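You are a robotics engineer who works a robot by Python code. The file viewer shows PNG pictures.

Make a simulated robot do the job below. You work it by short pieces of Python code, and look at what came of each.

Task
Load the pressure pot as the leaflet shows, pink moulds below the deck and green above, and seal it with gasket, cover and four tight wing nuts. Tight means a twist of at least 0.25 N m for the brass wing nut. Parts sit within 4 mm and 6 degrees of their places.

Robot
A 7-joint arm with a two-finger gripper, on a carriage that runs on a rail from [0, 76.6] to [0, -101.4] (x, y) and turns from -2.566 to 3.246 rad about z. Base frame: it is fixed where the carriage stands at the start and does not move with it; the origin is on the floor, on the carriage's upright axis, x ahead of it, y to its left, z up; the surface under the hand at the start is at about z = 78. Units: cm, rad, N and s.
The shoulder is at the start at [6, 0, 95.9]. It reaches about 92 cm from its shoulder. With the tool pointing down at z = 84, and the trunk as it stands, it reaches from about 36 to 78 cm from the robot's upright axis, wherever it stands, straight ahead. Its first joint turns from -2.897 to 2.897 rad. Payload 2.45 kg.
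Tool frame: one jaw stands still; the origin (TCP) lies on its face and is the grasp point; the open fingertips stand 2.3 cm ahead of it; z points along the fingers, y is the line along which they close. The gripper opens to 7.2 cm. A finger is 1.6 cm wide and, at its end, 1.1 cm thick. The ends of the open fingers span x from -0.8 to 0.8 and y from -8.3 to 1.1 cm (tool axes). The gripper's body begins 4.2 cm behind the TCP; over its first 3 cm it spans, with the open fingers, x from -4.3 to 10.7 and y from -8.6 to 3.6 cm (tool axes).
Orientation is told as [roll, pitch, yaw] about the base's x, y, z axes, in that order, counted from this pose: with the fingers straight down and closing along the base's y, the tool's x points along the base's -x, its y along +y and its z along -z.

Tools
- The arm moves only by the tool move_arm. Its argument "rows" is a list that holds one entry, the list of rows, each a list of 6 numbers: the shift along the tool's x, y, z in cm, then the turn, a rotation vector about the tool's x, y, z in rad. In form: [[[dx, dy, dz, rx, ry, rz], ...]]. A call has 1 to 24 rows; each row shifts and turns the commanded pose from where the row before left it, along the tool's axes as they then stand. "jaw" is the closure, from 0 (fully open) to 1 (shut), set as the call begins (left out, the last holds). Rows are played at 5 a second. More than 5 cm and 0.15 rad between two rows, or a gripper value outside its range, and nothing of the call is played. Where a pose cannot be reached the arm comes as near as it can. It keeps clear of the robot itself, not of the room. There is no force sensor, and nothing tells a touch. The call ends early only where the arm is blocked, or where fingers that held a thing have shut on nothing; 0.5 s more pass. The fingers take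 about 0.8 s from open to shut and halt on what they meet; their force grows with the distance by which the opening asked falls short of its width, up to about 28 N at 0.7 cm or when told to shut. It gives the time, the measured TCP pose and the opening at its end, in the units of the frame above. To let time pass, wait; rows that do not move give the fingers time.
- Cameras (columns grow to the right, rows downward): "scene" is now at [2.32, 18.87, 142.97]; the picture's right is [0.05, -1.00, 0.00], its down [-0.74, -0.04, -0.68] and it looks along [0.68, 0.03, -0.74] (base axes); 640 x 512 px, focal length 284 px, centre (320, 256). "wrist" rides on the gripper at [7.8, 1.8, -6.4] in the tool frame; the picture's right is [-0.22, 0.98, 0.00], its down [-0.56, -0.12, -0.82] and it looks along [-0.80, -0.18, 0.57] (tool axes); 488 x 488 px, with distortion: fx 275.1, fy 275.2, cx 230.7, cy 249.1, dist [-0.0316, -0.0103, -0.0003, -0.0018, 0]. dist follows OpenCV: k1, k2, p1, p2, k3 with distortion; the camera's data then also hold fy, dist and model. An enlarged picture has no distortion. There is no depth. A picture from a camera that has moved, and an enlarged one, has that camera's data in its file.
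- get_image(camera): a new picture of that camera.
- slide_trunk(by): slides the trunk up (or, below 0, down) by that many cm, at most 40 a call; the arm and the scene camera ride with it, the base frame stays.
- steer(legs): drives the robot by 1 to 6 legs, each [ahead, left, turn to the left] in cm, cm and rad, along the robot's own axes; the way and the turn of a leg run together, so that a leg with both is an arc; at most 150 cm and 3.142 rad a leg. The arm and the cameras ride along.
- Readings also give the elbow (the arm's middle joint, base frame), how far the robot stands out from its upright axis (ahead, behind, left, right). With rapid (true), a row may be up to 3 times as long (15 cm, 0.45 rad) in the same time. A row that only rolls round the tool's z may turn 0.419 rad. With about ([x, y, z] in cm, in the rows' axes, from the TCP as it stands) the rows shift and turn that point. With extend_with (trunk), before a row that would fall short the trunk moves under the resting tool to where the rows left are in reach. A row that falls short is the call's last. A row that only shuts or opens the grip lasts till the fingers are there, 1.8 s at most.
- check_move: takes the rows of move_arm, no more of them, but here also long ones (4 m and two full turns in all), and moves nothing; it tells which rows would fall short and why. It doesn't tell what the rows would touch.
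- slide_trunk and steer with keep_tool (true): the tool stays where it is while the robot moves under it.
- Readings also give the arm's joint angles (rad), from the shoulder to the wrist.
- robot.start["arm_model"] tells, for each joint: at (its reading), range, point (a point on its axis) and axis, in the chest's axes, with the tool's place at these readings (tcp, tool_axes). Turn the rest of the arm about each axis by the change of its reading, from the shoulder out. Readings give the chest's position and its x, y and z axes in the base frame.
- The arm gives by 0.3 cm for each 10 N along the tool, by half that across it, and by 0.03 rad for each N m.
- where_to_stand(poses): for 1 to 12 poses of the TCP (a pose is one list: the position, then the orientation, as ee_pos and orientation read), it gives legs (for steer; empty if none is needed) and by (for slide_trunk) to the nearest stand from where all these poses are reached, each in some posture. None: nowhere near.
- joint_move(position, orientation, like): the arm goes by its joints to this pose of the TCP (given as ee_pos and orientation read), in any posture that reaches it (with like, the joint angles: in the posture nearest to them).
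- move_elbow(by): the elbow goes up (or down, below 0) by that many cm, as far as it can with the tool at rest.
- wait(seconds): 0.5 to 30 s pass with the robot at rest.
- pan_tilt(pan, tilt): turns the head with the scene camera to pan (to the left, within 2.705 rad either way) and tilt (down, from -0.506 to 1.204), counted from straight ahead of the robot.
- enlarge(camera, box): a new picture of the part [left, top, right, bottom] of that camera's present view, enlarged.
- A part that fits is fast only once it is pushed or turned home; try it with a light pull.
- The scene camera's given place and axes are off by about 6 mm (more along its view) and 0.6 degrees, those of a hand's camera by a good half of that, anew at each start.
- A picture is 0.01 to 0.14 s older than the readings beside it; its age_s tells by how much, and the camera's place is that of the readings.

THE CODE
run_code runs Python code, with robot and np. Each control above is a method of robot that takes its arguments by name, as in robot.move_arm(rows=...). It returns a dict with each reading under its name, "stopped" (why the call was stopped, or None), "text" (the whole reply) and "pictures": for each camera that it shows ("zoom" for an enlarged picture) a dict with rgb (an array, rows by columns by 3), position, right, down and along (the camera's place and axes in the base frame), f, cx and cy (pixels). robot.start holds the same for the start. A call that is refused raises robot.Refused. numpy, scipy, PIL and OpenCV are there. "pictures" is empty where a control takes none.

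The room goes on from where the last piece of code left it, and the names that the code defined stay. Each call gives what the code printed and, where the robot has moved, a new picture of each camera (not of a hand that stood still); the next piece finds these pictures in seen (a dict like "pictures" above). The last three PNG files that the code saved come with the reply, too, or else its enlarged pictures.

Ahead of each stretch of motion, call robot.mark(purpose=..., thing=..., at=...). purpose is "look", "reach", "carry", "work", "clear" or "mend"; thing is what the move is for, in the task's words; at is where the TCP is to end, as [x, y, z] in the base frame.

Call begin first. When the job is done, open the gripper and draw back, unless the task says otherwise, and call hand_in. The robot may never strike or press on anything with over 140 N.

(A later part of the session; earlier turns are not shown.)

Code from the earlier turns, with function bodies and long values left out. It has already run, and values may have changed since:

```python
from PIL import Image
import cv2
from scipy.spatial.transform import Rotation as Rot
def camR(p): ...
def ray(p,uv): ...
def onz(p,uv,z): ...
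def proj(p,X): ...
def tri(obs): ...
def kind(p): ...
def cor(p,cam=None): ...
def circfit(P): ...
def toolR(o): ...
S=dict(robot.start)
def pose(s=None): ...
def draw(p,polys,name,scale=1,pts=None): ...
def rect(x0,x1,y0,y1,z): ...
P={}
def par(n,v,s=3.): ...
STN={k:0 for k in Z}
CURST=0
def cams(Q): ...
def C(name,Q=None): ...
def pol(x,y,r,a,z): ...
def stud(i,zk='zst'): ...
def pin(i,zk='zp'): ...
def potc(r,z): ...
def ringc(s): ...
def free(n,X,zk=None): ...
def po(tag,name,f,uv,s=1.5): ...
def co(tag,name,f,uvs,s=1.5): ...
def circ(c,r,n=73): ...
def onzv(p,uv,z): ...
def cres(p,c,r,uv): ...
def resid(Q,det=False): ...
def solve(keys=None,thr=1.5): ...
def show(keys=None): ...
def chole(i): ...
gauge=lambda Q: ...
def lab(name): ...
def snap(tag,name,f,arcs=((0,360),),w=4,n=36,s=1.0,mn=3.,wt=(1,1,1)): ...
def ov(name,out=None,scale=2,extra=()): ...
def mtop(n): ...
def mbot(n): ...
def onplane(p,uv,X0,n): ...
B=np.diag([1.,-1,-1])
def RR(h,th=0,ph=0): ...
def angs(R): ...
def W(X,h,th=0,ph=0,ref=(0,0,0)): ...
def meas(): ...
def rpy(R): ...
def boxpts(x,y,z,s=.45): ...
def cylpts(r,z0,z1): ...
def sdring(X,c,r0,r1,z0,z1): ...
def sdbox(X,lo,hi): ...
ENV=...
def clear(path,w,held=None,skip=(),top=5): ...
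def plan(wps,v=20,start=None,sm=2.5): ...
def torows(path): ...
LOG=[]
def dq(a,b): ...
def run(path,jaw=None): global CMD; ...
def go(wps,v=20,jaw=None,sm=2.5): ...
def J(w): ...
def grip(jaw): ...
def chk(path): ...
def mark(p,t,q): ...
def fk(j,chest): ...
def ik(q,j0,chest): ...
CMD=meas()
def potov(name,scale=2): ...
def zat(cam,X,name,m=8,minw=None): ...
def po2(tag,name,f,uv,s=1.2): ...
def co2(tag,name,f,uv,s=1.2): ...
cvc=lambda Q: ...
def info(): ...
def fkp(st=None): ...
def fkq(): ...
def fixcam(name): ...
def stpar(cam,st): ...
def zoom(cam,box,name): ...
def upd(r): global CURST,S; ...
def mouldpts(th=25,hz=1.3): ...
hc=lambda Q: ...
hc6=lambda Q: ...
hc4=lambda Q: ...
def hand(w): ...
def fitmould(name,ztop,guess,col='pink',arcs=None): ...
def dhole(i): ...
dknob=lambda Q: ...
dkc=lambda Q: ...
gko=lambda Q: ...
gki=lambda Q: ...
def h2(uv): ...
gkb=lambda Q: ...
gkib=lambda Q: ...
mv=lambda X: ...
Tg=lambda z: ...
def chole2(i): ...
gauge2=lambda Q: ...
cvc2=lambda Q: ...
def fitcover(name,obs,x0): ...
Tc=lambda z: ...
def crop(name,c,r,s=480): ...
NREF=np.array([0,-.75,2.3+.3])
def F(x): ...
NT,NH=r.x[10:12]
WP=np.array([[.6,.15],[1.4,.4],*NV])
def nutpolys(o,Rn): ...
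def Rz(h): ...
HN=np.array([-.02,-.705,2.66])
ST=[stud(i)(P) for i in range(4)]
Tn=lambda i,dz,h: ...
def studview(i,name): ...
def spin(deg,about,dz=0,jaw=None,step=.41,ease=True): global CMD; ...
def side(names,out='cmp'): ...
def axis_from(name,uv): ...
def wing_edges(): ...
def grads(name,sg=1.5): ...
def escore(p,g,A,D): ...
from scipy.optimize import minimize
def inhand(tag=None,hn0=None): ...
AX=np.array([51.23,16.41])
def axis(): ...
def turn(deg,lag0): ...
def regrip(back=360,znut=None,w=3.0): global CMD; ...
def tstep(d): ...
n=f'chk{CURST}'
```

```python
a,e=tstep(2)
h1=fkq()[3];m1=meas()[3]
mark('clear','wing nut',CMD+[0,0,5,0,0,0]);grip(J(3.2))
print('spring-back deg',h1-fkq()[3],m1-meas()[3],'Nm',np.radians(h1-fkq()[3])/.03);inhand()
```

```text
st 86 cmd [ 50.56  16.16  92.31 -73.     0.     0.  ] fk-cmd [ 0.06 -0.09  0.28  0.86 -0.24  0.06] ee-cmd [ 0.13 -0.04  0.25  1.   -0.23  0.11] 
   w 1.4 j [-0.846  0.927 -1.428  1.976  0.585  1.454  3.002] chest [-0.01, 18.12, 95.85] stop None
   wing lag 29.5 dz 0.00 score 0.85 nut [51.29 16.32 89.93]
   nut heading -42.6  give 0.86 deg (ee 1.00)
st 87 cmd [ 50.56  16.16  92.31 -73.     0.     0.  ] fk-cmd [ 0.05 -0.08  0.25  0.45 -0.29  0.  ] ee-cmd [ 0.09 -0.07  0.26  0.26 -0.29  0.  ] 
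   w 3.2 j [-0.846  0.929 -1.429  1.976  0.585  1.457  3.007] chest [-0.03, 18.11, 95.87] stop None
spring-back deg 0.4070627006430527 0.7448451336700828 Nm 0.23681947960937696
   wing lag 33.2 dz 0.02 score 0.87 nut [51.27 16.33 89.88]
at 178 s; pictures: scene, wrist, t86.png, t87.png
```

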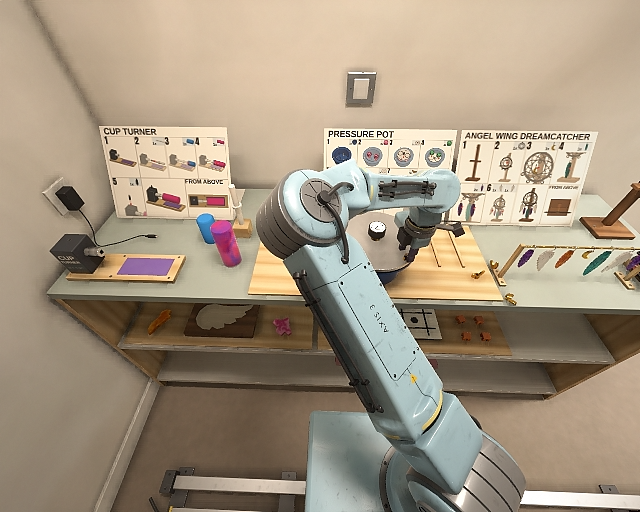

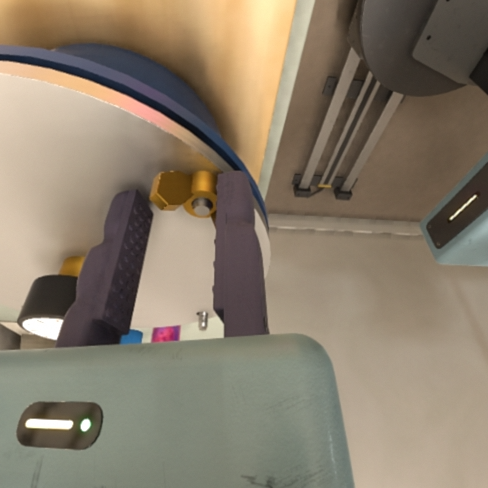

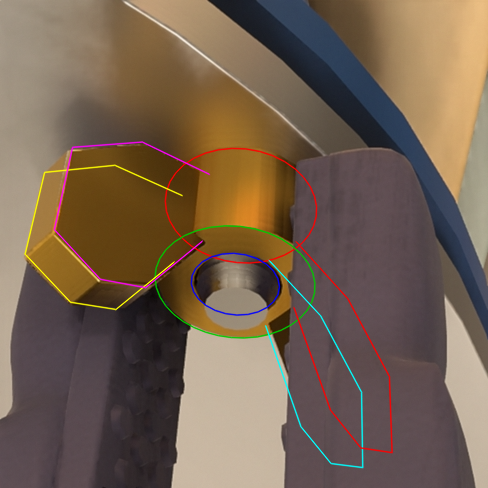

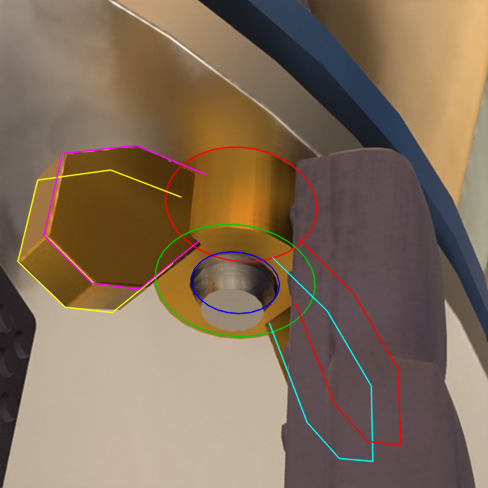

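```python
def rollback(back,znut):
    global CMD
    CMD[2]=fkq()[2]-.1
    ay=np.r_[RR(*CMD[3:])[:,1],0,0,0];A=np.r_[AX,znut-.1]
    p1=plan([CMD+.3*ay+[0,0,.4,0,0,0],CMD+.3*ay+[0,0,2.5,0,0,0]],[5,12],sm=1)
    a=np.radians(back);n=int(np.ceil(a/.415));roll=[[0,0,0,0,0,float(-a/n)]]*n
    q=p1[-1]+[0,0,0,back,0,0];Gq=W(A,q[3],ref=HN);ay=np.r_[RR(*Gq[3:])[:,1],0,0,0]
    p2=plan([Gq+.3*ay+[0,0,2.2,0,0,0],Gq+.3*ay+[0,0,.4,0,0,0],Gq+.02*ay],[5,10,3],start=q,sm=1)
    rows=torows(p1)+roll+torows(p2);assert len(rows)<=24,len(rows)
    r=robot.move_arm(rows=[rows]);CMD=p2[-1].copy();upd(r);assert not r['stopped'] and dq(fkq(),CMD)[2]<.45
    grip(1);assert 1.3<S['width']<1.6
def regrip(back,znut): grip(J(3.));rollback(back,znut)
mark('work','wing nut',Tn(2,-1.3,110))
rollback(180+15,89.8);inhand()
a,e=tstep(16)
for d in(4,4,4):
    if e>1.3 or S['width']>1.6: break
    a,e=tstep(d)
```

```text
st 88 cmd [ 51.83  16.81  92.36 122.     0.     0.  ] fk-cmd [ 0.07  0.06 -0.03  0.16  0.12  0.08] ee-cmd [0.15 0.14 0.02 0.07 0.17 0.11] 
   w 3.2 j [-0.384  0.489 -0.543  1.934  0.091  0.948  0.412] chest [-0.04, 18.13, 95.94] stop None
st 89 cmd [ 51.83  16.81  92.36 122.     0.     0.  ] fk-cmd [-0.01 -0.05 -0.06  0.11  0.09  0.24] ee-cmd [-0.02  0.03  0.03  0.07  0.17  0.11] 
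   w 1.35 j [-0.384  0.489 -0.545  1.936  0.089  0.948  0.412] chest [-0.06, 18.13, 95.94] stop None
   wing lag 15.5 dz -0.13 score 0.91 nut [51.22 16.36 89.77]
st 90 cmd [ 51.92  16.63  92.36 106.     0.     0.  ] fk-cmd [ 0.03 -0.04 -0.    0.74 -0.17 -0.17] ee-cmd [ 0.1  -0.08 -0.08  0.78 -0.29 -0.17] 
   w 1.4 j [-0.433  0.504 -0.618  1.936  0.138  0.955  0.628] chest [-0.04, 18.13, 95.94] stop None
   wing lag 30.2 dz -0.10 score 0.88 nut [51.29 16.36 89.79]
   nut heading 136.9  give 0.74 deg (ee 0.78)
st 91 cmd [ 51.93  16.59  92.36 102.     0.     0.  ] fk-cmd [ 0.02 -0.07 -0.01  1.27 -0.22 -0.18] ee-cmd [ 0.11 -0.08 -0.08  1.17 -0.29 -0.29] 
   w 1.4 j [-0.443  0.508 -0.634  1.936  0.147  0.958  0.677] chest [-0.04, 18.13, 95.94] stop None
   wing lag 31.1 dz -0.11 score 0.88 nut [51.28 16.33 89.8 ]
   nut heading 134.4  give 1.27 deg (ee 1.17)
st 92 cmd [51.94 16.54 92.36 98.    0.    0.  ] fk-cmd [ 0.03 -0.07 -0.03  1.04  0.03 -0.27] ee-cmd [-0.06 -0.09  0.08  0.93  0.06 -0.29] 
   w 1.42 j [-0.452  0.513 -0.651  1.936  0.164  0.963  0.731] chest [-0.05, 18.14, 95.94] stop None
   wing lag 33.3 dz -0.07 score 0.90 nut [51.29 16.34 89.73]
   nut heading 132.4  give 1.04 deg (ee 0.93)
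st 93 cmd [51.95 16.49 92.36 94.    0.    0.  ] fk-cmd [ 0.03 -0.   -0.03  1.32 -0.01 -0.29] ee-cmd [-0.06 -0.08  0.08  1.2  -0.   -0.34] 
   w 1.42 j [-0.466  0.518 -0.67   1.936  0.175  0.967  0.784] chest [-0.04, 18.13, 95.94] stop None
   wing lag 33.5 dz -0.09 score 0.90 nut [51.29 16.4  89.75]
   nut heading 128.9  give 1.32 deg (ee 1.20)
at 185 s; pictures: scene, wrist, t91.png, t92.png, t93.png
```

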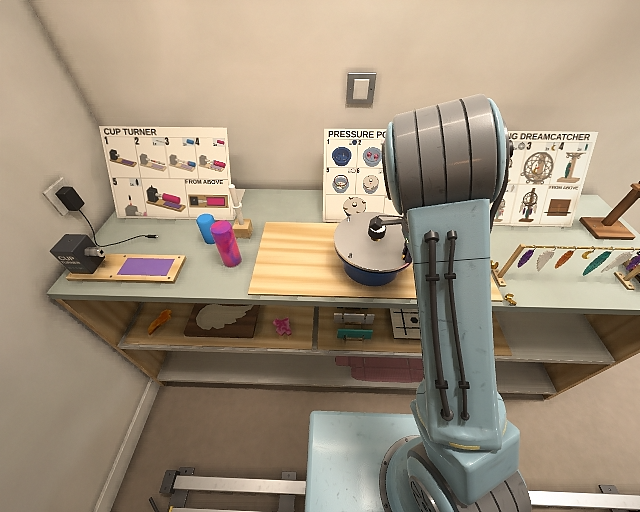

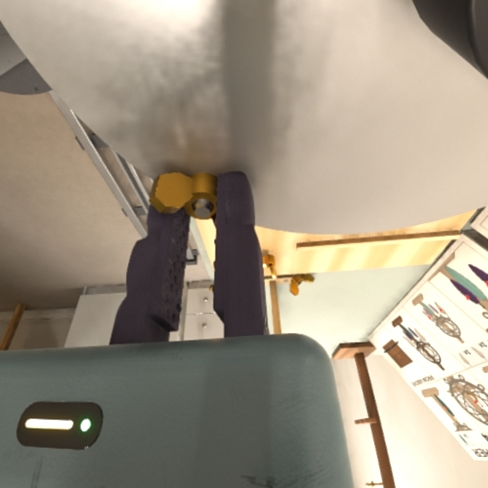

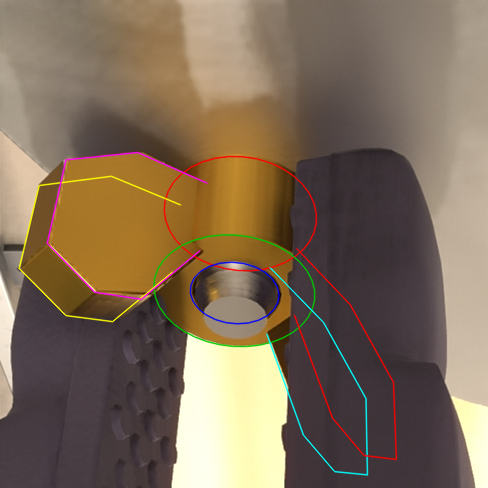

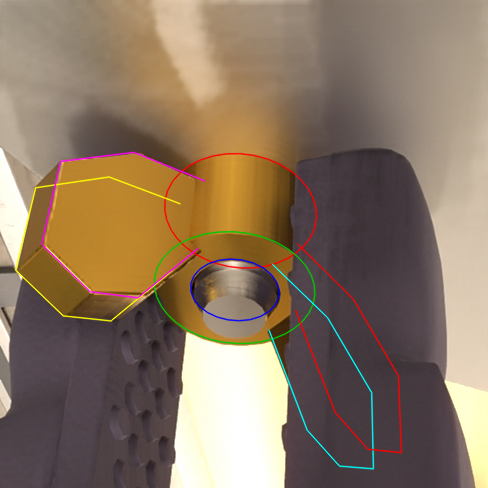

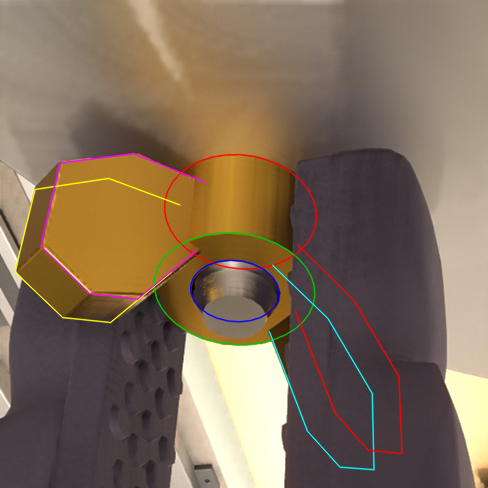

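```python
h1=fkq()[3];m1=meas()[3]
mark('clear','wing nut',CMD+[0,0,5,0,0,0]);grip(J(3.2))
print('spring-back deg',h1-fkq()[3],m1-meas()[3],'Nm',np.radians(h1-fkq()[3])/.03)
from scipy.spatial import ConvexHull
def nutmodel():
    A=[];D=[]
    for r,z in((.77,0),(.77,NH),(.425,NH),(.425,0)):
        for a in np.linspace(0,2*np.pi,int(r*50),endpoint=False): A.append([r*np.cos(a),r*np.sin(a),z]);D.append([-np.sin(a),np.cos(a),0])
    hulls=[ConvexHull(np.r_[circ((0,0,0),.77,25)[:-1],circ((0,0,NH),.77,25)[:-1]]).equations]
    for s in(1,-1):
        V=[np.c_[s*WP[:,0],np.full(len(WP),sd*NT/2),WP[:,1]] for sd in(1,-1)];hulls.append(ConvexHull(np.concatenate(V)).equations)
        E=[(v[k],v[k+1]) for v in V for k in range(len(WP)-1)]+[(V[0][k],V[1][k]) for k in range(1,len(WP))]
        for a,b in E:
            m=max(2,int(np.linalg.norm(b-a)/.11))
            for f in (np.arange(m)+.5)/m: A.append(a+f*(b-a));D.append((b-a)/np.linalg.norm(b-a))
    return np.array(A),np.array(D),hulls
NA,ND,NHULL=nutmodel()
def hidden(A,c,hulls,eps=.01):
    h=np.zeros(len(A),bool);d=c-A
    for E in hulls:
        num=-(A@E[:,:3].T+E[:,3]+eps);den=d@E[:,:3].T
        with np.errstate(divide='ignore',invalid='ignore'): t=num/den
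        lo=np.max(np.where(den<0,t,0),1).clip(0);hi=np.min(np.where(den>0,t,1),1).clip(max=1);h|=(hi>lo)&~np.any((den==0)&(num<0),1)
    return h
def visedges(name,o,Rn):
    p=C(name);c=Rn.T@(p['position']-o);A,D=NA,ND
    a0=np.arctan2(c[1],c[0]);da=np.arccos(min(1,.77/np.hypot(*c[:2])))
    S_=np.array([[.775*np.cos(a0+s*da),.775*np.sin(a0+s*da),z] for s in(1,-1) for z in np.linspace(.1,NH-.1,8)]);A=np.r_[A,S_];D=np.r_[D,np.tile([0,0,1.],(16,1))]
    v=~hidden(A,c,NHULL)
    if kind(p)=='wrist':
        t,R=fkp(STN[name]);w=7.19 if STN[name]==0 else [l for l in LOG if l[0]==STN[name]][0][3]
        bx=lambda x,y,z:ConvexHull(np.array([[a,b,c_] for a in x for b in y for c_ in z])).equations
        v&=~hidden((A@Rn.T+o-t)@R,R.T@(p['position']-t),[bx((-.85,.85),(-.02,1.3),(-5,2.35)),bx((-.85,.85),(-w-1.3,-w+.02),(-5,2.35)),bx((-1.8,1.8),(-8,2.7),(-7.3,-4.2))],0)
    u=proj(p,A@Rn.T+o);H,Wd=p['rgb'].shape[:2];v&=(u[:,0]>3)&(u[:,0]<Wd-4)&(u[:,1]>3)&(u[:,1]<H-4)
    return A[v],D[v]
def nutshow(names,o,Rn,out='nut',offs=None):
    ims=[]
    for j,n in enumerate(names):
        oo=o+(0 if offs is None else offs[j]);p=C(n);c=proj(p,oo+Rn@[0,0,1.1])[0];r=2.9*p['f']/((oo-p['position'])@p['along'])*1.1;im=crop(n,c,r).copy()
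        A,D=visedges(n,oo,Rn)
        for u in (proj(p,A@Rn.T+oo)-(c-r))*240/r: cv2.circle(im,(int(round(u[0])),int(round(u[1]))),1,(0,0,255),-1)
        ims.append(im)
    while len(ims)%3 and len(ims)>3: ims.append(ims[0]*0)
    Image.fromarray(np.concatenate([np.concatenate(ims[i:i+3],1) for i in range(0,len(ims),3)],0)).save(out+'.png')
def nutfit(names,o,Rn,dof=(0,1,2,3,4,5),sgs=(.08,.04,.02)):
    dof=list(dof);o=np.array(o,float)
    for sg in sgs:
        dat=[]
        for n in names:
            p=C(n);ppc=p['f']/((o-p['position'])@p['along']);s=max(sg*ppc,.8);g=grads(n,s);dat.append((p,(g[0]*s/1.5,g[1]*s/1.5),*visedges(n,o,Rn)))
        cc=o+Rn@[0,0,1.1]
        def un(x):
            y=np.zeros(6);y[dof]=x;dR=Rot.from_rotvec(y[3:]*.6).as_matrix();return cc+y[:3]+dR@(o-cc),dR@Rn
        def f(x):
            oo,RR_=un(x);return -np.mean([escore(p,g,A@RR_.T+oo,D@RR_.T) for p,g,A,D in dat])
        r=minimize(f,np.zeros(len(dof)),method='Nelder-Mead',options=dict(initial_simplex=np.r_[np.zeros((1,len(dof))),np.eye(len(dof))*sg],xatol=.002,fatol=1e-4));o,Rn=un(r.x)
    return o,Rn,-r.fun
X,e=tri([(C('deck_s'),(375,314)),(C('nuts_w'),(242,236)),(C('p1_w9'),h2((326,748)))]);print(X,e)
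V2=['p1_w9','lying_w','lying_s']
best=max((nutfit(V2,np.r_[X[:2],P['zb']],Rz(h),(0,1,5)) for h in(105,115,125)),key=lambda r:r[2]);N2,R2n=best[:2];print(best)
nutshow(V2,N2,R2n)
side(['n23_w59','lying_w','p1_s8'])
```

```text
st 94 cmd [51.95 16.49 92.36 94.    0.    0.  ] fk-cmd [ 0.09 -0.06 -0.01  0.36 -0.03 -0.33] ee-cmd [-0.02 -0.06  0.08  0.23 -0.11 -0.29] 
   w 3.25 j [-0.468  0.52  -0.675  1.934  0.178  0.969  0.796] chest [-0.04, 18.14, 95.94] stop None
spring-back deg 0.9587324789652314 0.9740282517224159 Nm 0.5577679467916856
[54.512 -6.378 79.917] 0.05705889670089097
(array([54.478, -6.361, 78.935]), array([[-0.357, -0.934,  0.   ],
       [ 0.934, -0.357,  0.   ],
       [ 0.   ,  0.   ,  1.   ]]), np.float64(0.8499544948064547))
at 186 s; pictures: scene, wrist, nut.png, cmp.png
```

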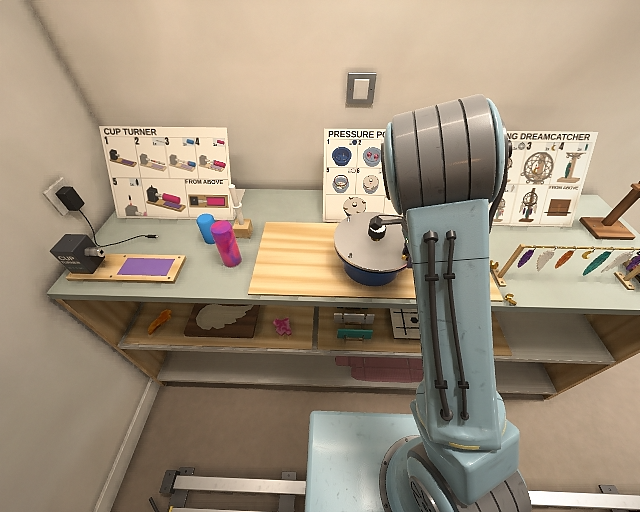

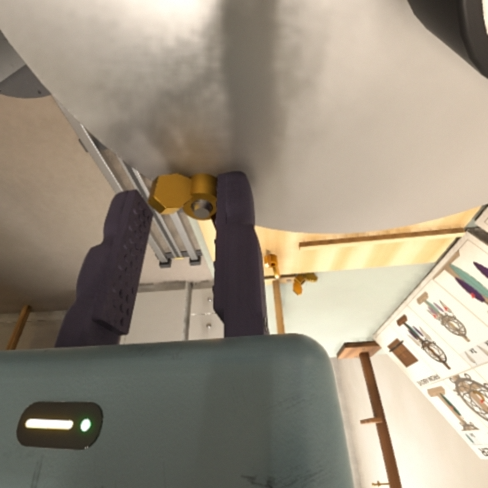

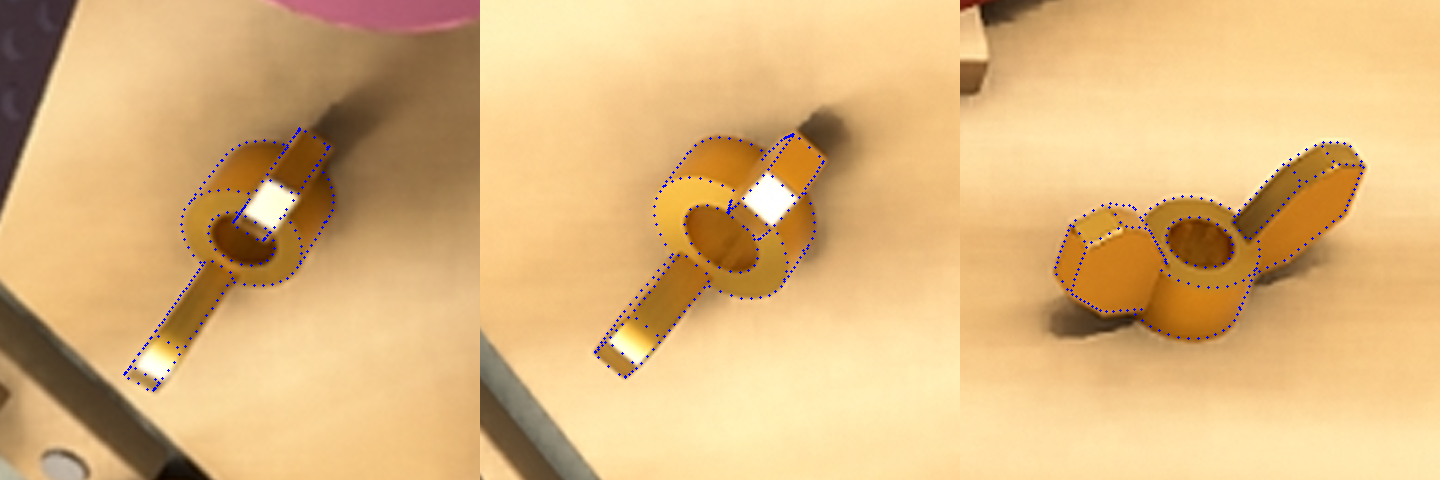

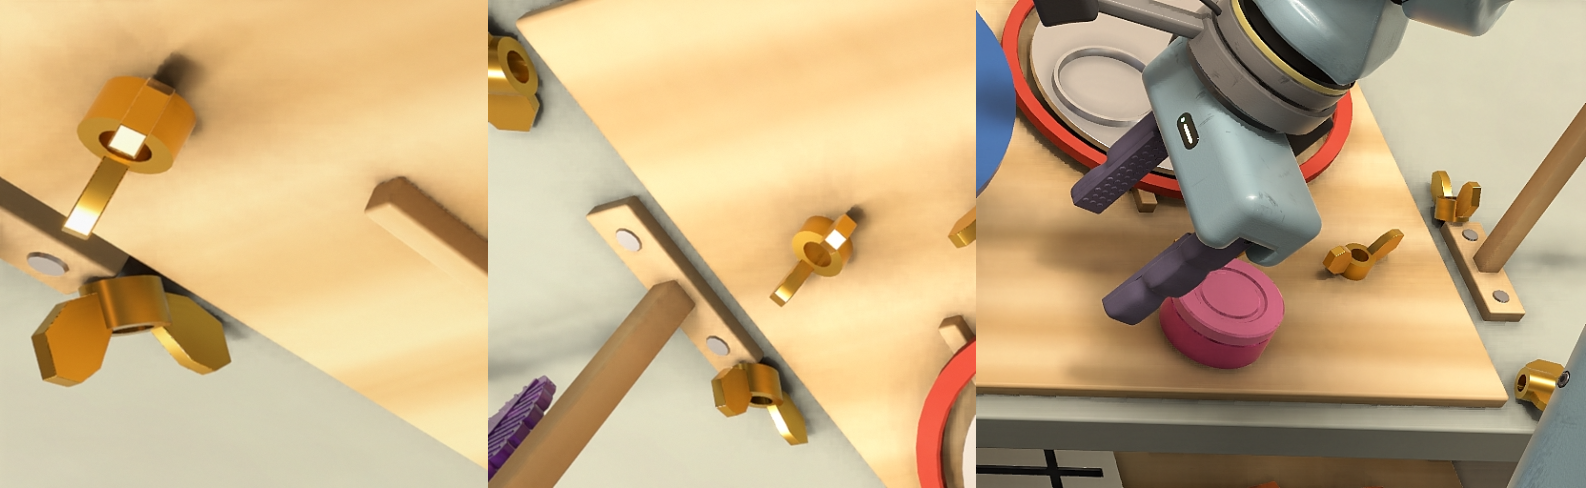

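```python
ENV['stand']=lambda X:np.minimum(sdbox(X,(54.3,-14.2,70),(55.9,-12.6,91.8)),sdbox(X,(53.3,-60,82),(56.9,-14,91.8)))
ENV['nutA']=lambda X:sdring(X,ST[2],0,2.1,89.7,92.05)
hn=np.degrees(np.arctan2(R2n[1,0],R2n[0,0]))
G=W(N2,hn,ref=NREF-[0,.3,0])
ay=np.r_[RR(*CMD[3:])[:,1],0,0,0]
path=plan([CMD+.3*ay+[0,0,.3,4,0,0],CMD+.3*ay+[0,0,4.5,4,0,0],G+[0,4,14,0,0,0],G+[0,.5,9,0,0,0],G+[0,0,3,0,0,0]],[4,14,22,20,12])
cl=clear(np.r_[path[4:],[G]],3.2,top=6);print(cl);chk(path);assert cl[0][0][0]>.25
mark('reach','wing nut',G);run(path)
def znut(o,Rn,name,cam='wrist',minw=None): return zat(cam,np.array([[2.3,0,2.3],[-2.3,0,2.3],[2.3,0,0],[-2.3,0,0],[0,1,0],[0,-1,0]])@Rn.T+o,name,minw=minw)
znut(N2,R2n,'n2_w');N2,R2n,sc=nutfit(['n2_w'],N2,R2n,(0,1,5));print(N2,np.degrees(np.arctan2(R2n[1,0],R2n[0,0])),sc);nutshow(['n2_w'],N2,R2n)
zat('wrist',[[59.5,-13,80]],'n3_w95',minw=90);zat('wrist',[[47,-13.5,79]],'n4_w95',minw=90)
```

```text
[((0.3, 10), ('fix', 'board')), ((0.3, 10), ('mov', 'board')), ((1.53, 9), ('motor', 'stand')), ((2.16, 0), ('fix', 'nutA')), ((2.17, 10), ('cyl', 'stand')), ((2.45, 0), ('mov', 'nutA'))]
13 rows; every row is in reach
st 95 cmd [ 55.46  -5.99  84.53 110.89   0.     0.  ] fk-cmd [ 0.13 -0.06  0.06  0.19 -0.09 -0.14] ee-cmd [ 0.24  0.15 -0.02  0.07 -0.   -0.29] 
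   w 3.25 j [ 0.122  0.792 -0.513  1.649  0.237  0.969  0.099] chest [-0.04, 18.13, 95.91] stop None
[54.546 -6.515 78.935] 111.10903215888982 0.8662703241780858
at 189 s; pictures: scene, wrist, nut.png, n3_w95.png, n4_w95.png
```

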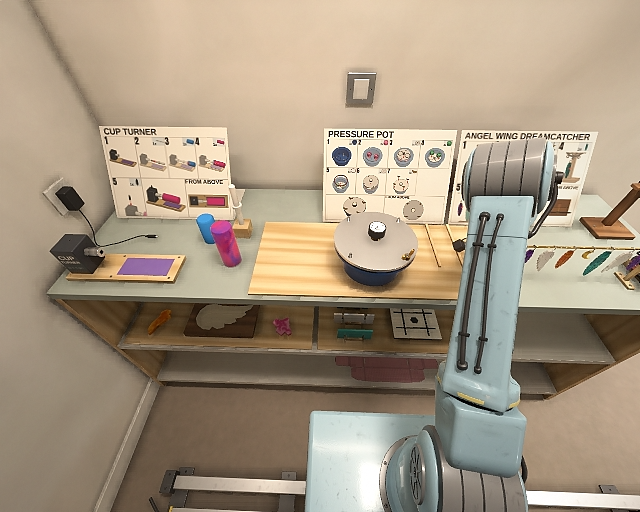

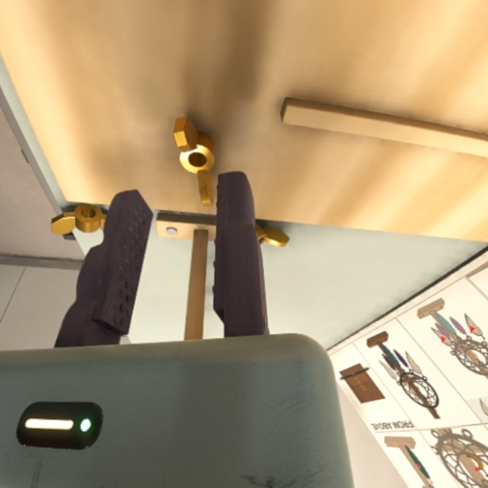

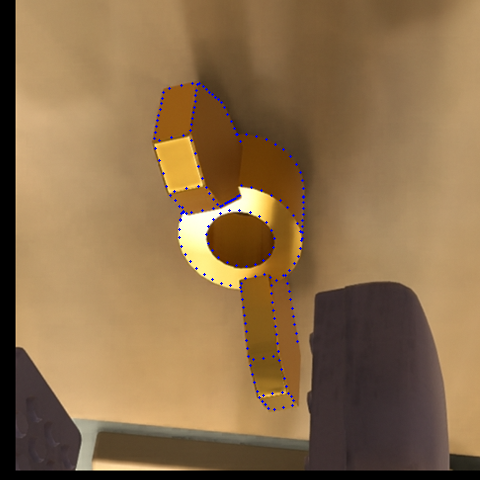

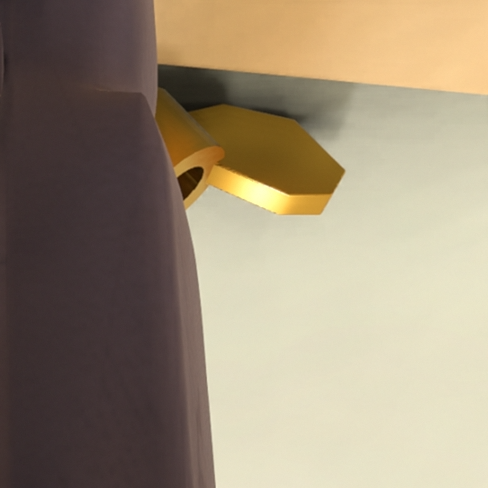

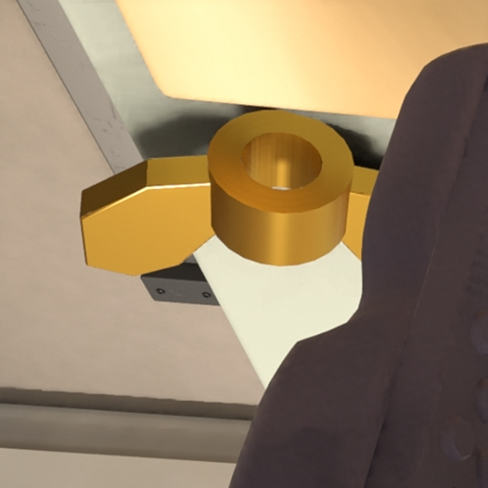

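```python
def heading(Rn): return np.degrees(np.arctan2(Rn[1,0],Rn[0,0]))
e=dq(fkq(),CMD)
G=W(N2,heading(R2n),ref=NREF-[0,.25,-.03])-np.r_[e[:3],0,0,0]
go([G+[0,0,1.8,0,0,0],G],[5,4],sm=2);assert dq(fkq(),CMD)[2]<.3
grip(1);assert 1.3<S['width']<1.6
def heldfit(name,ref=None,Rt=B,dof=(0,1,2,3,4,5)):
    t,R=fkp();ref=HN if ref is None else ref;znut(t+R@ref,R@Rt,name);o,Rn,sc=nutfit([name],t+R@ref,R@Rt,dof)
    print('held',R.T@(o-t),'axis',Rn[:,2],'lag',(heading(Rn)-fkq()[3]+180)%360-180,'score',round(sc,2),'o',o);return o,Rn
o,Rn=heldfit('n2_h');t,R=fkp();HN=R.T@(o-t);npts=np.concatenate(nutpolys(HN,B))
path=plan([CMD+[0,.5,9,0,0,0],W((56,0,95),135,ref=HN),W((65,20,96.5),200,ref=HN),Tn(0,4,235),Tn(0,1.2,240)],[18,20,22,18,8])
cl=clear(path[2:],1.5,npts,top=4);print(cl);chk(path);assert cl[0][0][0]>.6
mark('carry','wing nut',Tn(0,-1,240));run(path)
studview(0,'n2_st');o,Rn=heldfit('n2_h2')
```

```text
st 96 cmd [ 55.35  -6.1   81.5  111.11   0.     0.  ] fk-cmd [ 0.24  0.02 -0.05  0.42 -0.03 -0.1 ] ee-cmd [ 0.26  0.09 -0.16  0.37 -0.06 -0.06] 
   w 3.25 j [ 0.141  0.84  -0.483  1.66   0.284  0.899  0.091] chest [-0.05, 18.13, 95.91] stop None
st 97 cmd [ 55.35  -6.1   81.5  111.11   0.     0.  ] fk-cmd [ 0.27  0.07 -0.05  0.48 -0.03 -0.1 ] ee-cmd [ 0.25  0.08 -0.14  0.37 -0.06 -0.06] 
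   w 1.44 j [ 0.14   0.84  -0.483  1.66   0.284  0.899  0.091] chest [-0.05, 18.14, 95.91] stop None
held [ 0.081 -0.698  2.49 ] axis [-0.007 -0.008  1.   ] lag -1.0935414237317218 score 0.94 o [54.941 -6.206 78.96 ]
[((1.26, 20), ('held', 'stud0')), ((1.42, 20), ('fix', 'stud0')), ((1.45, 20), ('mov', 'stud0')), ((1.59, 0), ('motor', 'stand'))]
22 rows; every row is in reach
st 98 cmd [ 65.11  31.2   94.81 240.     0.     0.  ] fk-cmd [ 0.04  0.01  0.01  0.21  0.01 -0.05] ee-cmd [ 0.03  0.08  0.1   0.16 -0.06 -0.11] 
   w 1.44 j [-0.206  0.726  0.023  1.299 -0.386  1.318 -1.19 ] chest [-0.04, 18.14, 95.97] stop None
nut [65.712 30.794 92.322] stud [65.672 30.783 91.116]
held [ 0.034 -0.708  2.529] axis [ 0.007 -0.006  1.   ] lag -1.018209715565547 score 0.93 o [65.744 30.829 92.283]
at 196 s; pictures: scene, wrist, n2_st.png, n2_st_o.png, n2_h2.png
```

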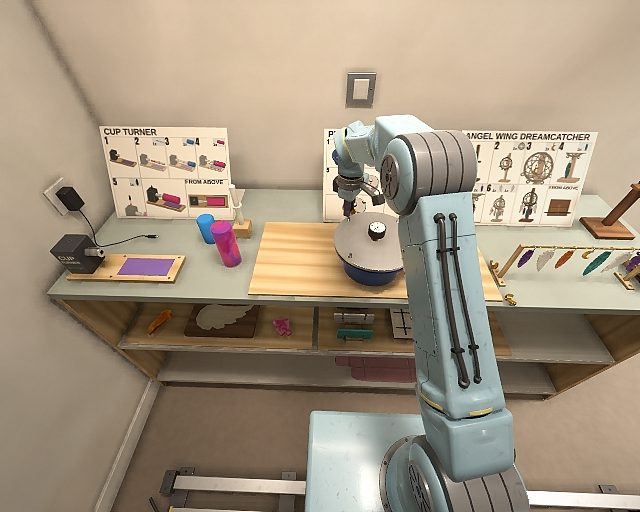

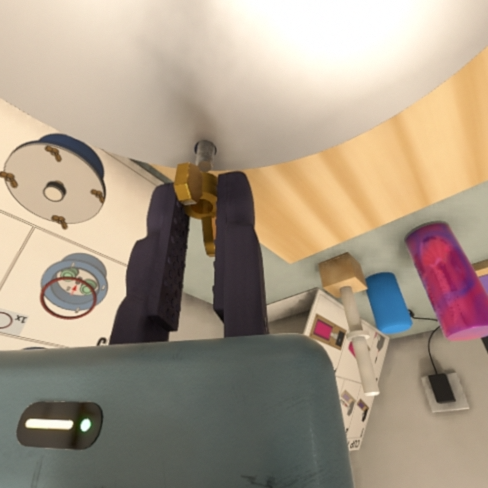

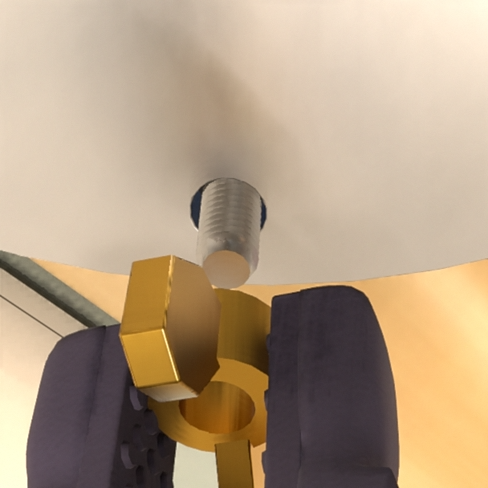

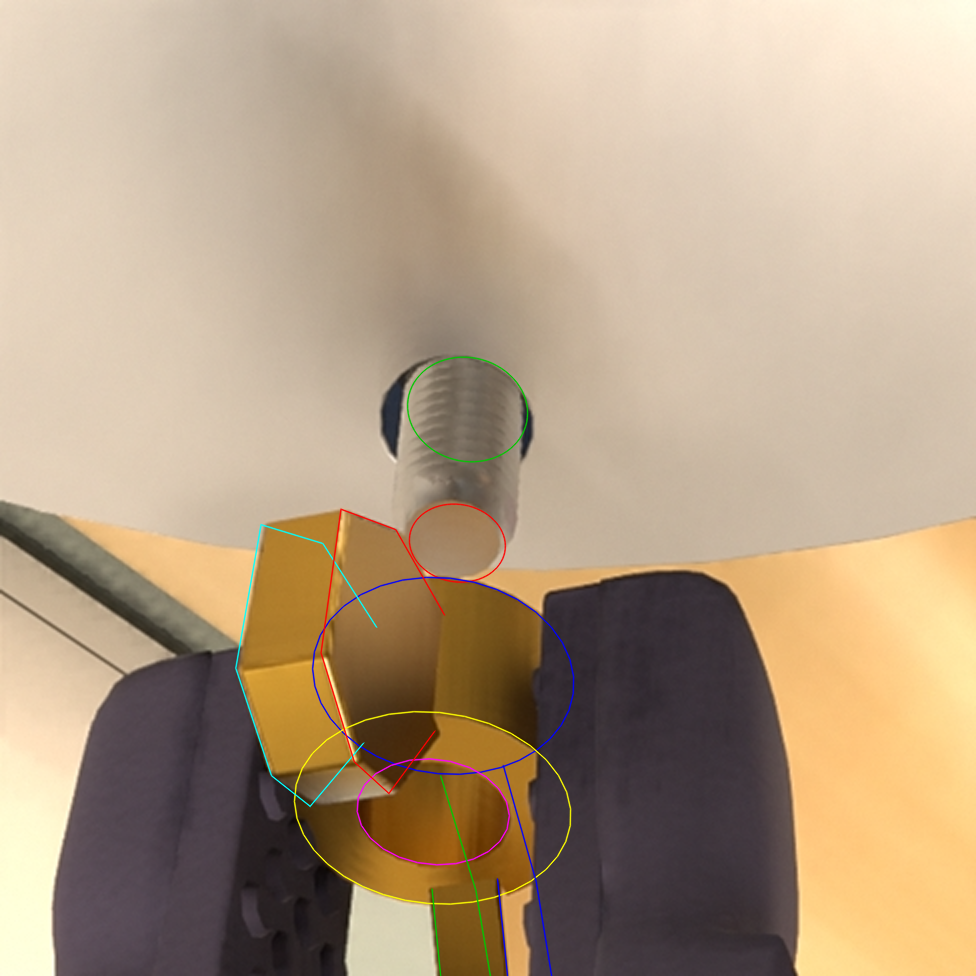

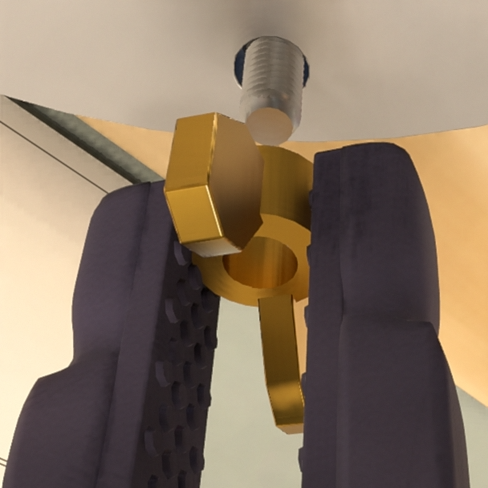

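```python
HN=np.array([.06,-.703,2.51])
def seat(i,name,uv):
    global AX
    s=onz(C(name),h2(uv),P['zst']);t,R=fkp();X=t+R@HN;d=s-X;print(s,d);assert np.hypot(*d[:2])<.4
    mark('work','wing nut',CMD+[0,0,-2.5,0,0,0])
    go([CMD+[d[0],d[1],-.6,0,0,0],CMD+[d[0],d[1],d[2]-.85-.15,0,0,0]],[2.5,2],sm=2)
    AX=(CMD[:3]+RR(*CMD[3:])@HN)[:2]
    return inhand()
lag0=seat(0,'n2_st',(453,539));H0=CMD[3]+lag0;BACK=0
zoom('wrist',[165,155,247,237],'u99')
```

```text
[65.665 30.743 91.116] [-0.062 -0.067 -1.186]
st 99 cmd [ 65.05  31.14  92.62 240.     0.     0.  ] fk-cmd [ 0.05  0.05  0.22  0.24 -0.13  0.12] ee-cmd [ 0.02 -0.04  0.25  0.16 -0.    0.06] 
   w 1.44 j [-0.204  0.742  0.026  1.332 -0.367  1.253 -1.166] chest [-0.05, 18.13, 95.98] stop None
   wing lag -1.3 dz -0.01 score 0.96 nut [65.68 30.79 90.34]
at 198 s; pictures: scene, wrist, t99.png, u99.png
```

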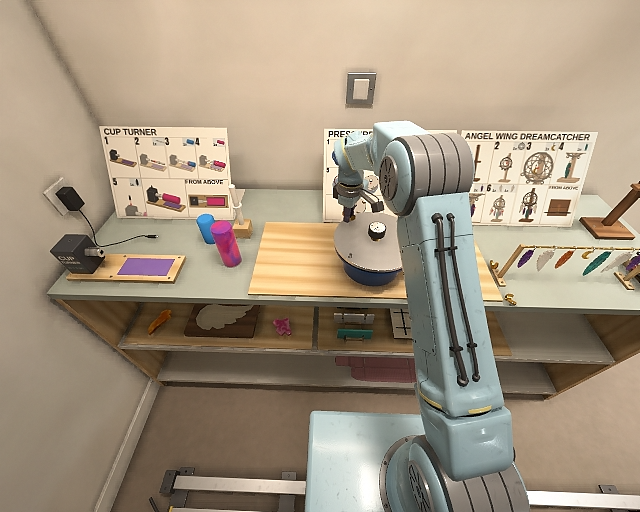

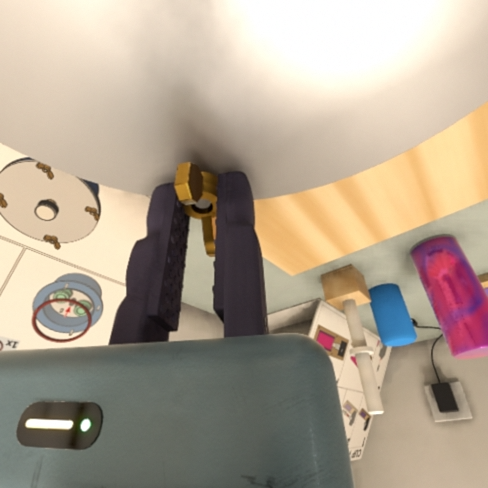

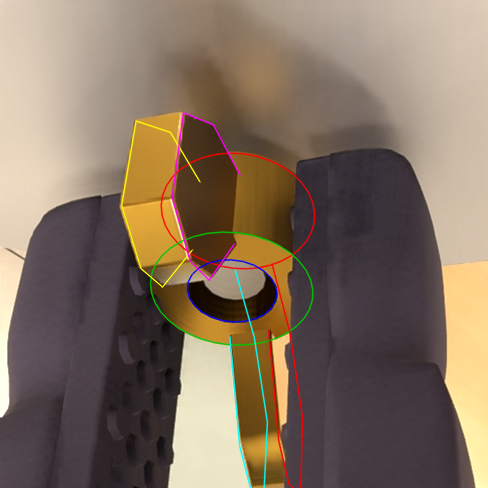

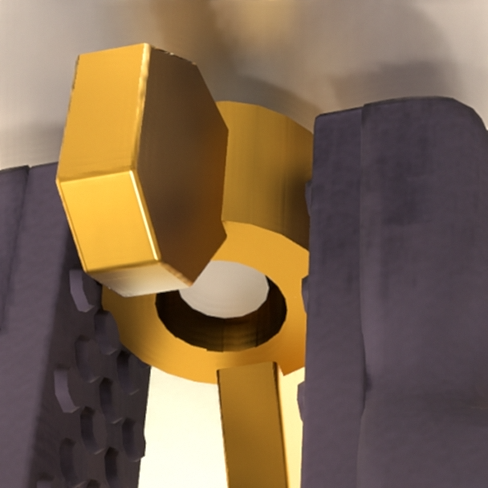

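```python
def total(a): return H0+BACK-(CMD[3]+a)
def stroke(deg):
    n=int(np.ceil(deg/194))
    for k in range(n):
        a=turn(deg/n,0);print('   nut turned',round(total(a)));assert abs(a)<22
    zoom('wrist',[165,155,247,237],f'u{CURST}');US.append(f'u{CURST}');return a
def anew(a,back=360):
    global BACK,HN
    z=90.29-.125*total(a)/360
    grip(J(3.));HN=np.array([0,-.705,2.66]);rollback(back+a,z);BACK+=back;return inhand()
US=['u99']
a=stroke(230);a=anew(a);a=stroke(360);side(US)
```

```text
st 100 cmd [ 66.24  31.09  92.58 125.     0.     0.  ] fk-cmd [ 0.01  0.05  0.31  0.34 -0.2  -0.1 ] ee-cmd [ 0.01  0.08  0.17  0.4  -0.29 -0.11] 
   w 1.44 j [-0.476  0.817 -0.492  1.274  0.007  1.346  0.532] chest [0.04, 18.18, 95.85] stop None
   wing lag -0.5 dz -0.02 score 0.90 nut [65.64 30.78 90.4 ]
   nut turned 114
st 101 cmd [65.69 30.03 92.54 10.    0.    0.  ] fk-cmd [ 0.07 -0.03  0.25  0.27  0.38 -0.12] ee-cmd [ 0.09 -0.02  0.28  0.12  0.34  0.06] 
   w 1.44 j [-0.71   0.984 -1.056  1.316  0.393  1.553  2.157] chest [0.0, 18.13, 95.97] stop None
   wing lag -0.6 dz 0.02 score 0.89 nut [65.71 30.7  90.26]
   nut turned 229
st 102 cmd [65.69 30.03 92.54 10.    0.    0.  ] fk-cmd [-0.    0.04  0.24  0.15  0.37 -0.06] ee-cmd [-0.07  0.05  0.25  0.06  0.34  0.06] 
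   w 3.06 j [-0.712  0.983 -1.056  1.319  0.394  1.552  2.159] chest [-0.01, 18.12, 95.97] stop None
st 103 cmd [ 65.74  30.02  92.77 369.41   0.     0.  ] fk-cmd [ 0.06 -0.01 -0.04 -2.34 -0.16  0.05] ee-cmd [ 0.07  0.01  0.12 -2.39 -0.11  0.06] 
   w 3.06 j [ 0.365  1.096  1.264  1.306 -1.552  1.721 -2.965] chest [-0.15, 18.16, 95.98] stop None
st 104 cmd [ 65.74  30.02  92.77 369.41   0.     0.  ] fk-cmd [ 0.03  0.   -0.08 -2.23  0.34 -0.13] ee-cmd [ 0.03  0.06  0.11 -2.33  0.4   0.06] 
   w 1.45 j [ 0.368  1.094  1.265  1.316 -1.555  1.71  -2.955] chest [-0.15, 18.17, 95.97] stop None
   wing lag 2.9 dz -0.07 score 0.90 nut [65.7  30.71 90.09]
st 105 cmd [ 65.51  31.41  92.71 189.41   0.     0.  ] fk-cmd [ 0.04  0.1  -0.03 -2.02 -0.24 -0.21] ee-cmd [ 0.01  0.01 -0.04 -2.25 -0.34 -0.06] 
   w 1.45 j [ 0.34   1.091  1.255  1.309 -1.539  1.702  0.202] chest [0.03, 18.18, 95.93] stop None
   wing lag 5.1 dz -0.13 score 0.96 nut [65.65 30.82 90.14]
   nut turned 404
st 106 cmd [65.74 30.02 92.65  9.41  0.    0.  ] fk-cmd [ 0.03 -0.02  0.14 -1.8  -0.02  0.09] ee-cmd [ 0.01  0.07 -0.04 -1.76 -0.11  0.11] 
   w 1.36 j [-0.024  0.773  0.312  1.309 -0.602  1.292  3.011] chest [-0.09, 18.15, 95.77] stop None
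   wing lag 21.2 dz -0.04 score 0.89 nut [65.68 30.7  90.17]
   nut turned 568
at 223 s; pictures: scene, wrist, t106.png, u106.png, cmp.png
```

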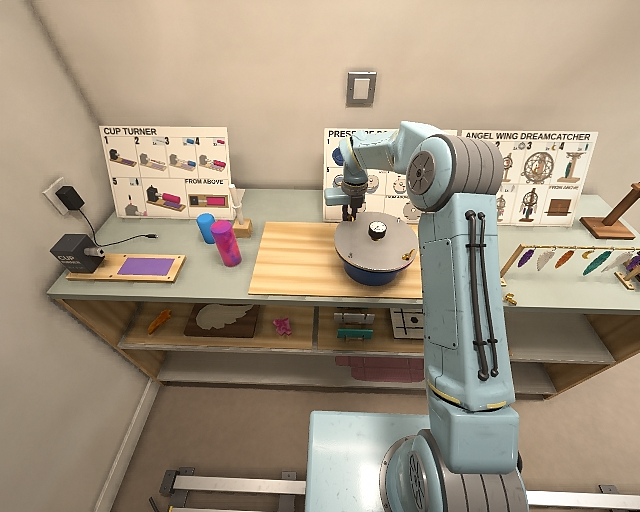

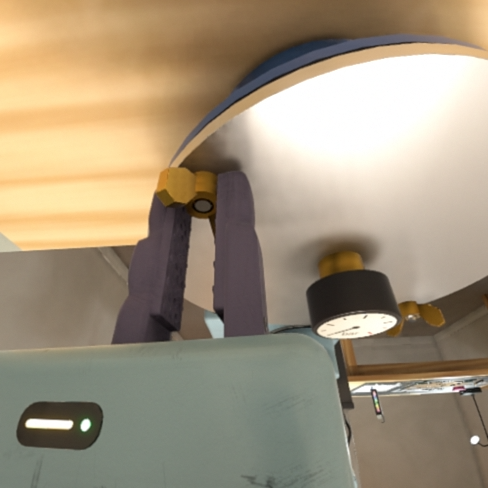

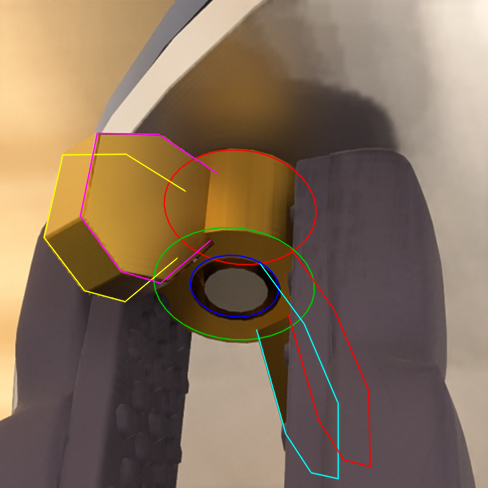

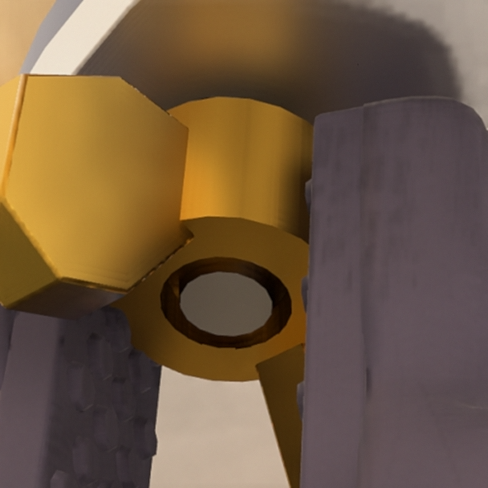

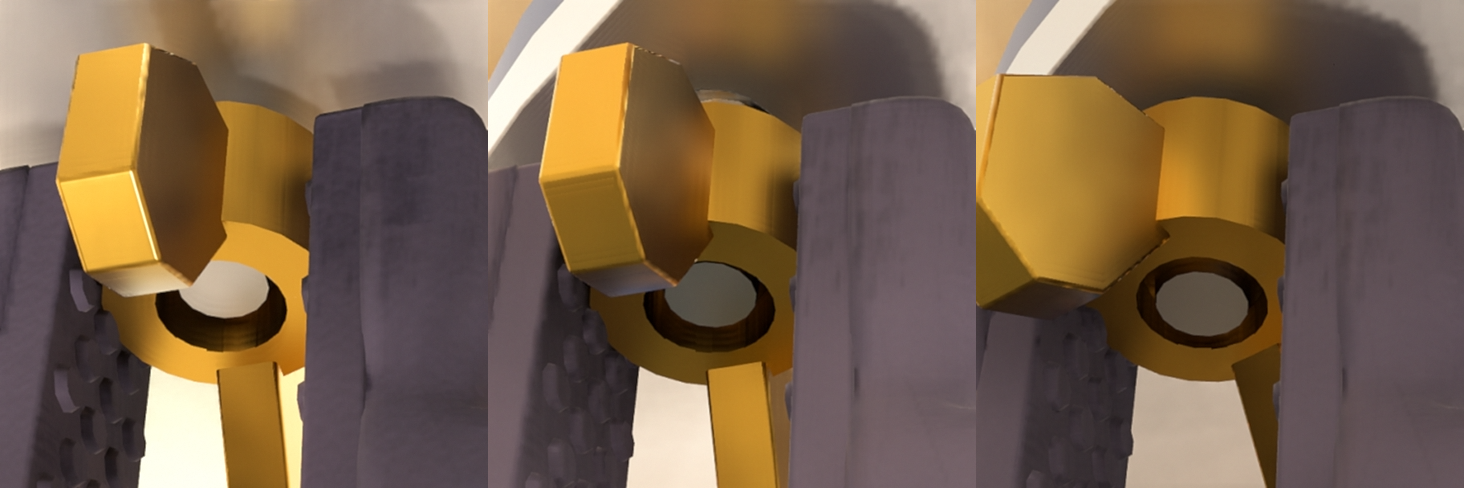

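```python
def rebase(off=0.):
    global CMD
    e=dq(fkq(),CMD)[3]-off
    if abs(e)>.7: X=CMD[:3]+RR(*CMD[3:])@HN;CMD=CMD+[0,0,0,e,0,0]
rebase(.3)
def stroke(deg):
    n=int(np.ceil(deg/194))
    for k in range(n):
        a=turn(deg/n,0);print('   nut turned',round(total(a)));assert abs(a)<28 and dq(fkq(),CMD)[3]<.9
    zoom('wrist',[165,155,247,237],f'u{CURST}');US.append(f'u{CURST}');return a
def anew(a,back=360,lag=19):
    global BACK,HN
    z=90.29-.125*total(a)/360
    grip(J(3.));HN=np.array([0,-.69,2.66]);rollback(back+a-lag,z);rebase();BACK+=back;return inhand()
a=anew(a,lag=22);a=stroke(366);side(US[-3:])
```

```text
st 107 cmd [65.74 30.02 92.65  7.32  0.    0.  ] fk-cmd [0.03 0.01 0.17 0.28 0.2  0.12] ee-cmd [-0.03 -0.09  0.26  0.28  0.06  0.06] 
   w 2.95 j [-0.024  0.771  0.312  1.312 -0.6    1.286  3.014] chest [-0.09, 18.12, 95.79] stop None
st 108 cmd [ 65.71  30.03  92.65 366.57   0.     0.  ] fk-cmd [ 0.01  0.07 -0.04 -0.05  0.36 -0.1 ] ee-cmd [ 0.    0.01  0.03 -0.    0.34 -0.11] 
   w 2.95 j [ 0.333  1.018  1.122  1.319 -1.386  1.597 -2.951] chest [-0.09, 18.1, 95.82] stop None
st 109 cmd [ 65.71  30.03  92.65 366.57   0.     0.  ] fk-cmd [ 0.06  0.04  0.03  0.02 -0.06 -0.2 ] ee-cmd [ 0.01  0.06  0.03 -0.   -0.11 -0.17] 
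   w 1.36 j [ 0.328  1.018  1.117  1.309 -1.384  1.609 -2.964] chest [-0.09, 18.1, 95.82] stop None
   wing lag 22.3 dz -0.03 score 0.89 nut [65.69 30.75 90.06]
st 110 cmd [ 65.58  31.4   92.59 183.57   0.     0.  ] fk-cmd [ 0.02  0.13  0.03  0.34 -0.25 -0.11] ee-cmd [ 0.09  0.11  0.02  0.21 -0.29 -0.11] 
   w 1.36 j [ 0.237  0.93   0.915  1.307 -1.162  1.477  0.206] chest [-0.07, 18.11, 95.81] stop None
   wing lag 23.5 dz -0.04 score 0.87 nut [65.66 30.85 90.  ]
   nut turned 752
st 111 cmd [65.63 30.02 92.52  0.57  0.    0.  ] fk-cmd [ 0.02  0.07  0.01 -0.18  0.03  0.33] ee-cmd [ 0.06 -0.02  0.05 -0.19  0.11  0.4 ] 
   w 1.36 j [-0.166  0.754  0.056  1.319 -0.386  1.257  3.011] chest [-0.09, 18.12, 95.82] stop None
   wing lag 23.8 dz -0.03 score 0.88 nut [65.65 30.8  89.91]
   nut turned 934
at 240 s; pictures: scene, wrist, t111.png, u111.png, cmp.png
```

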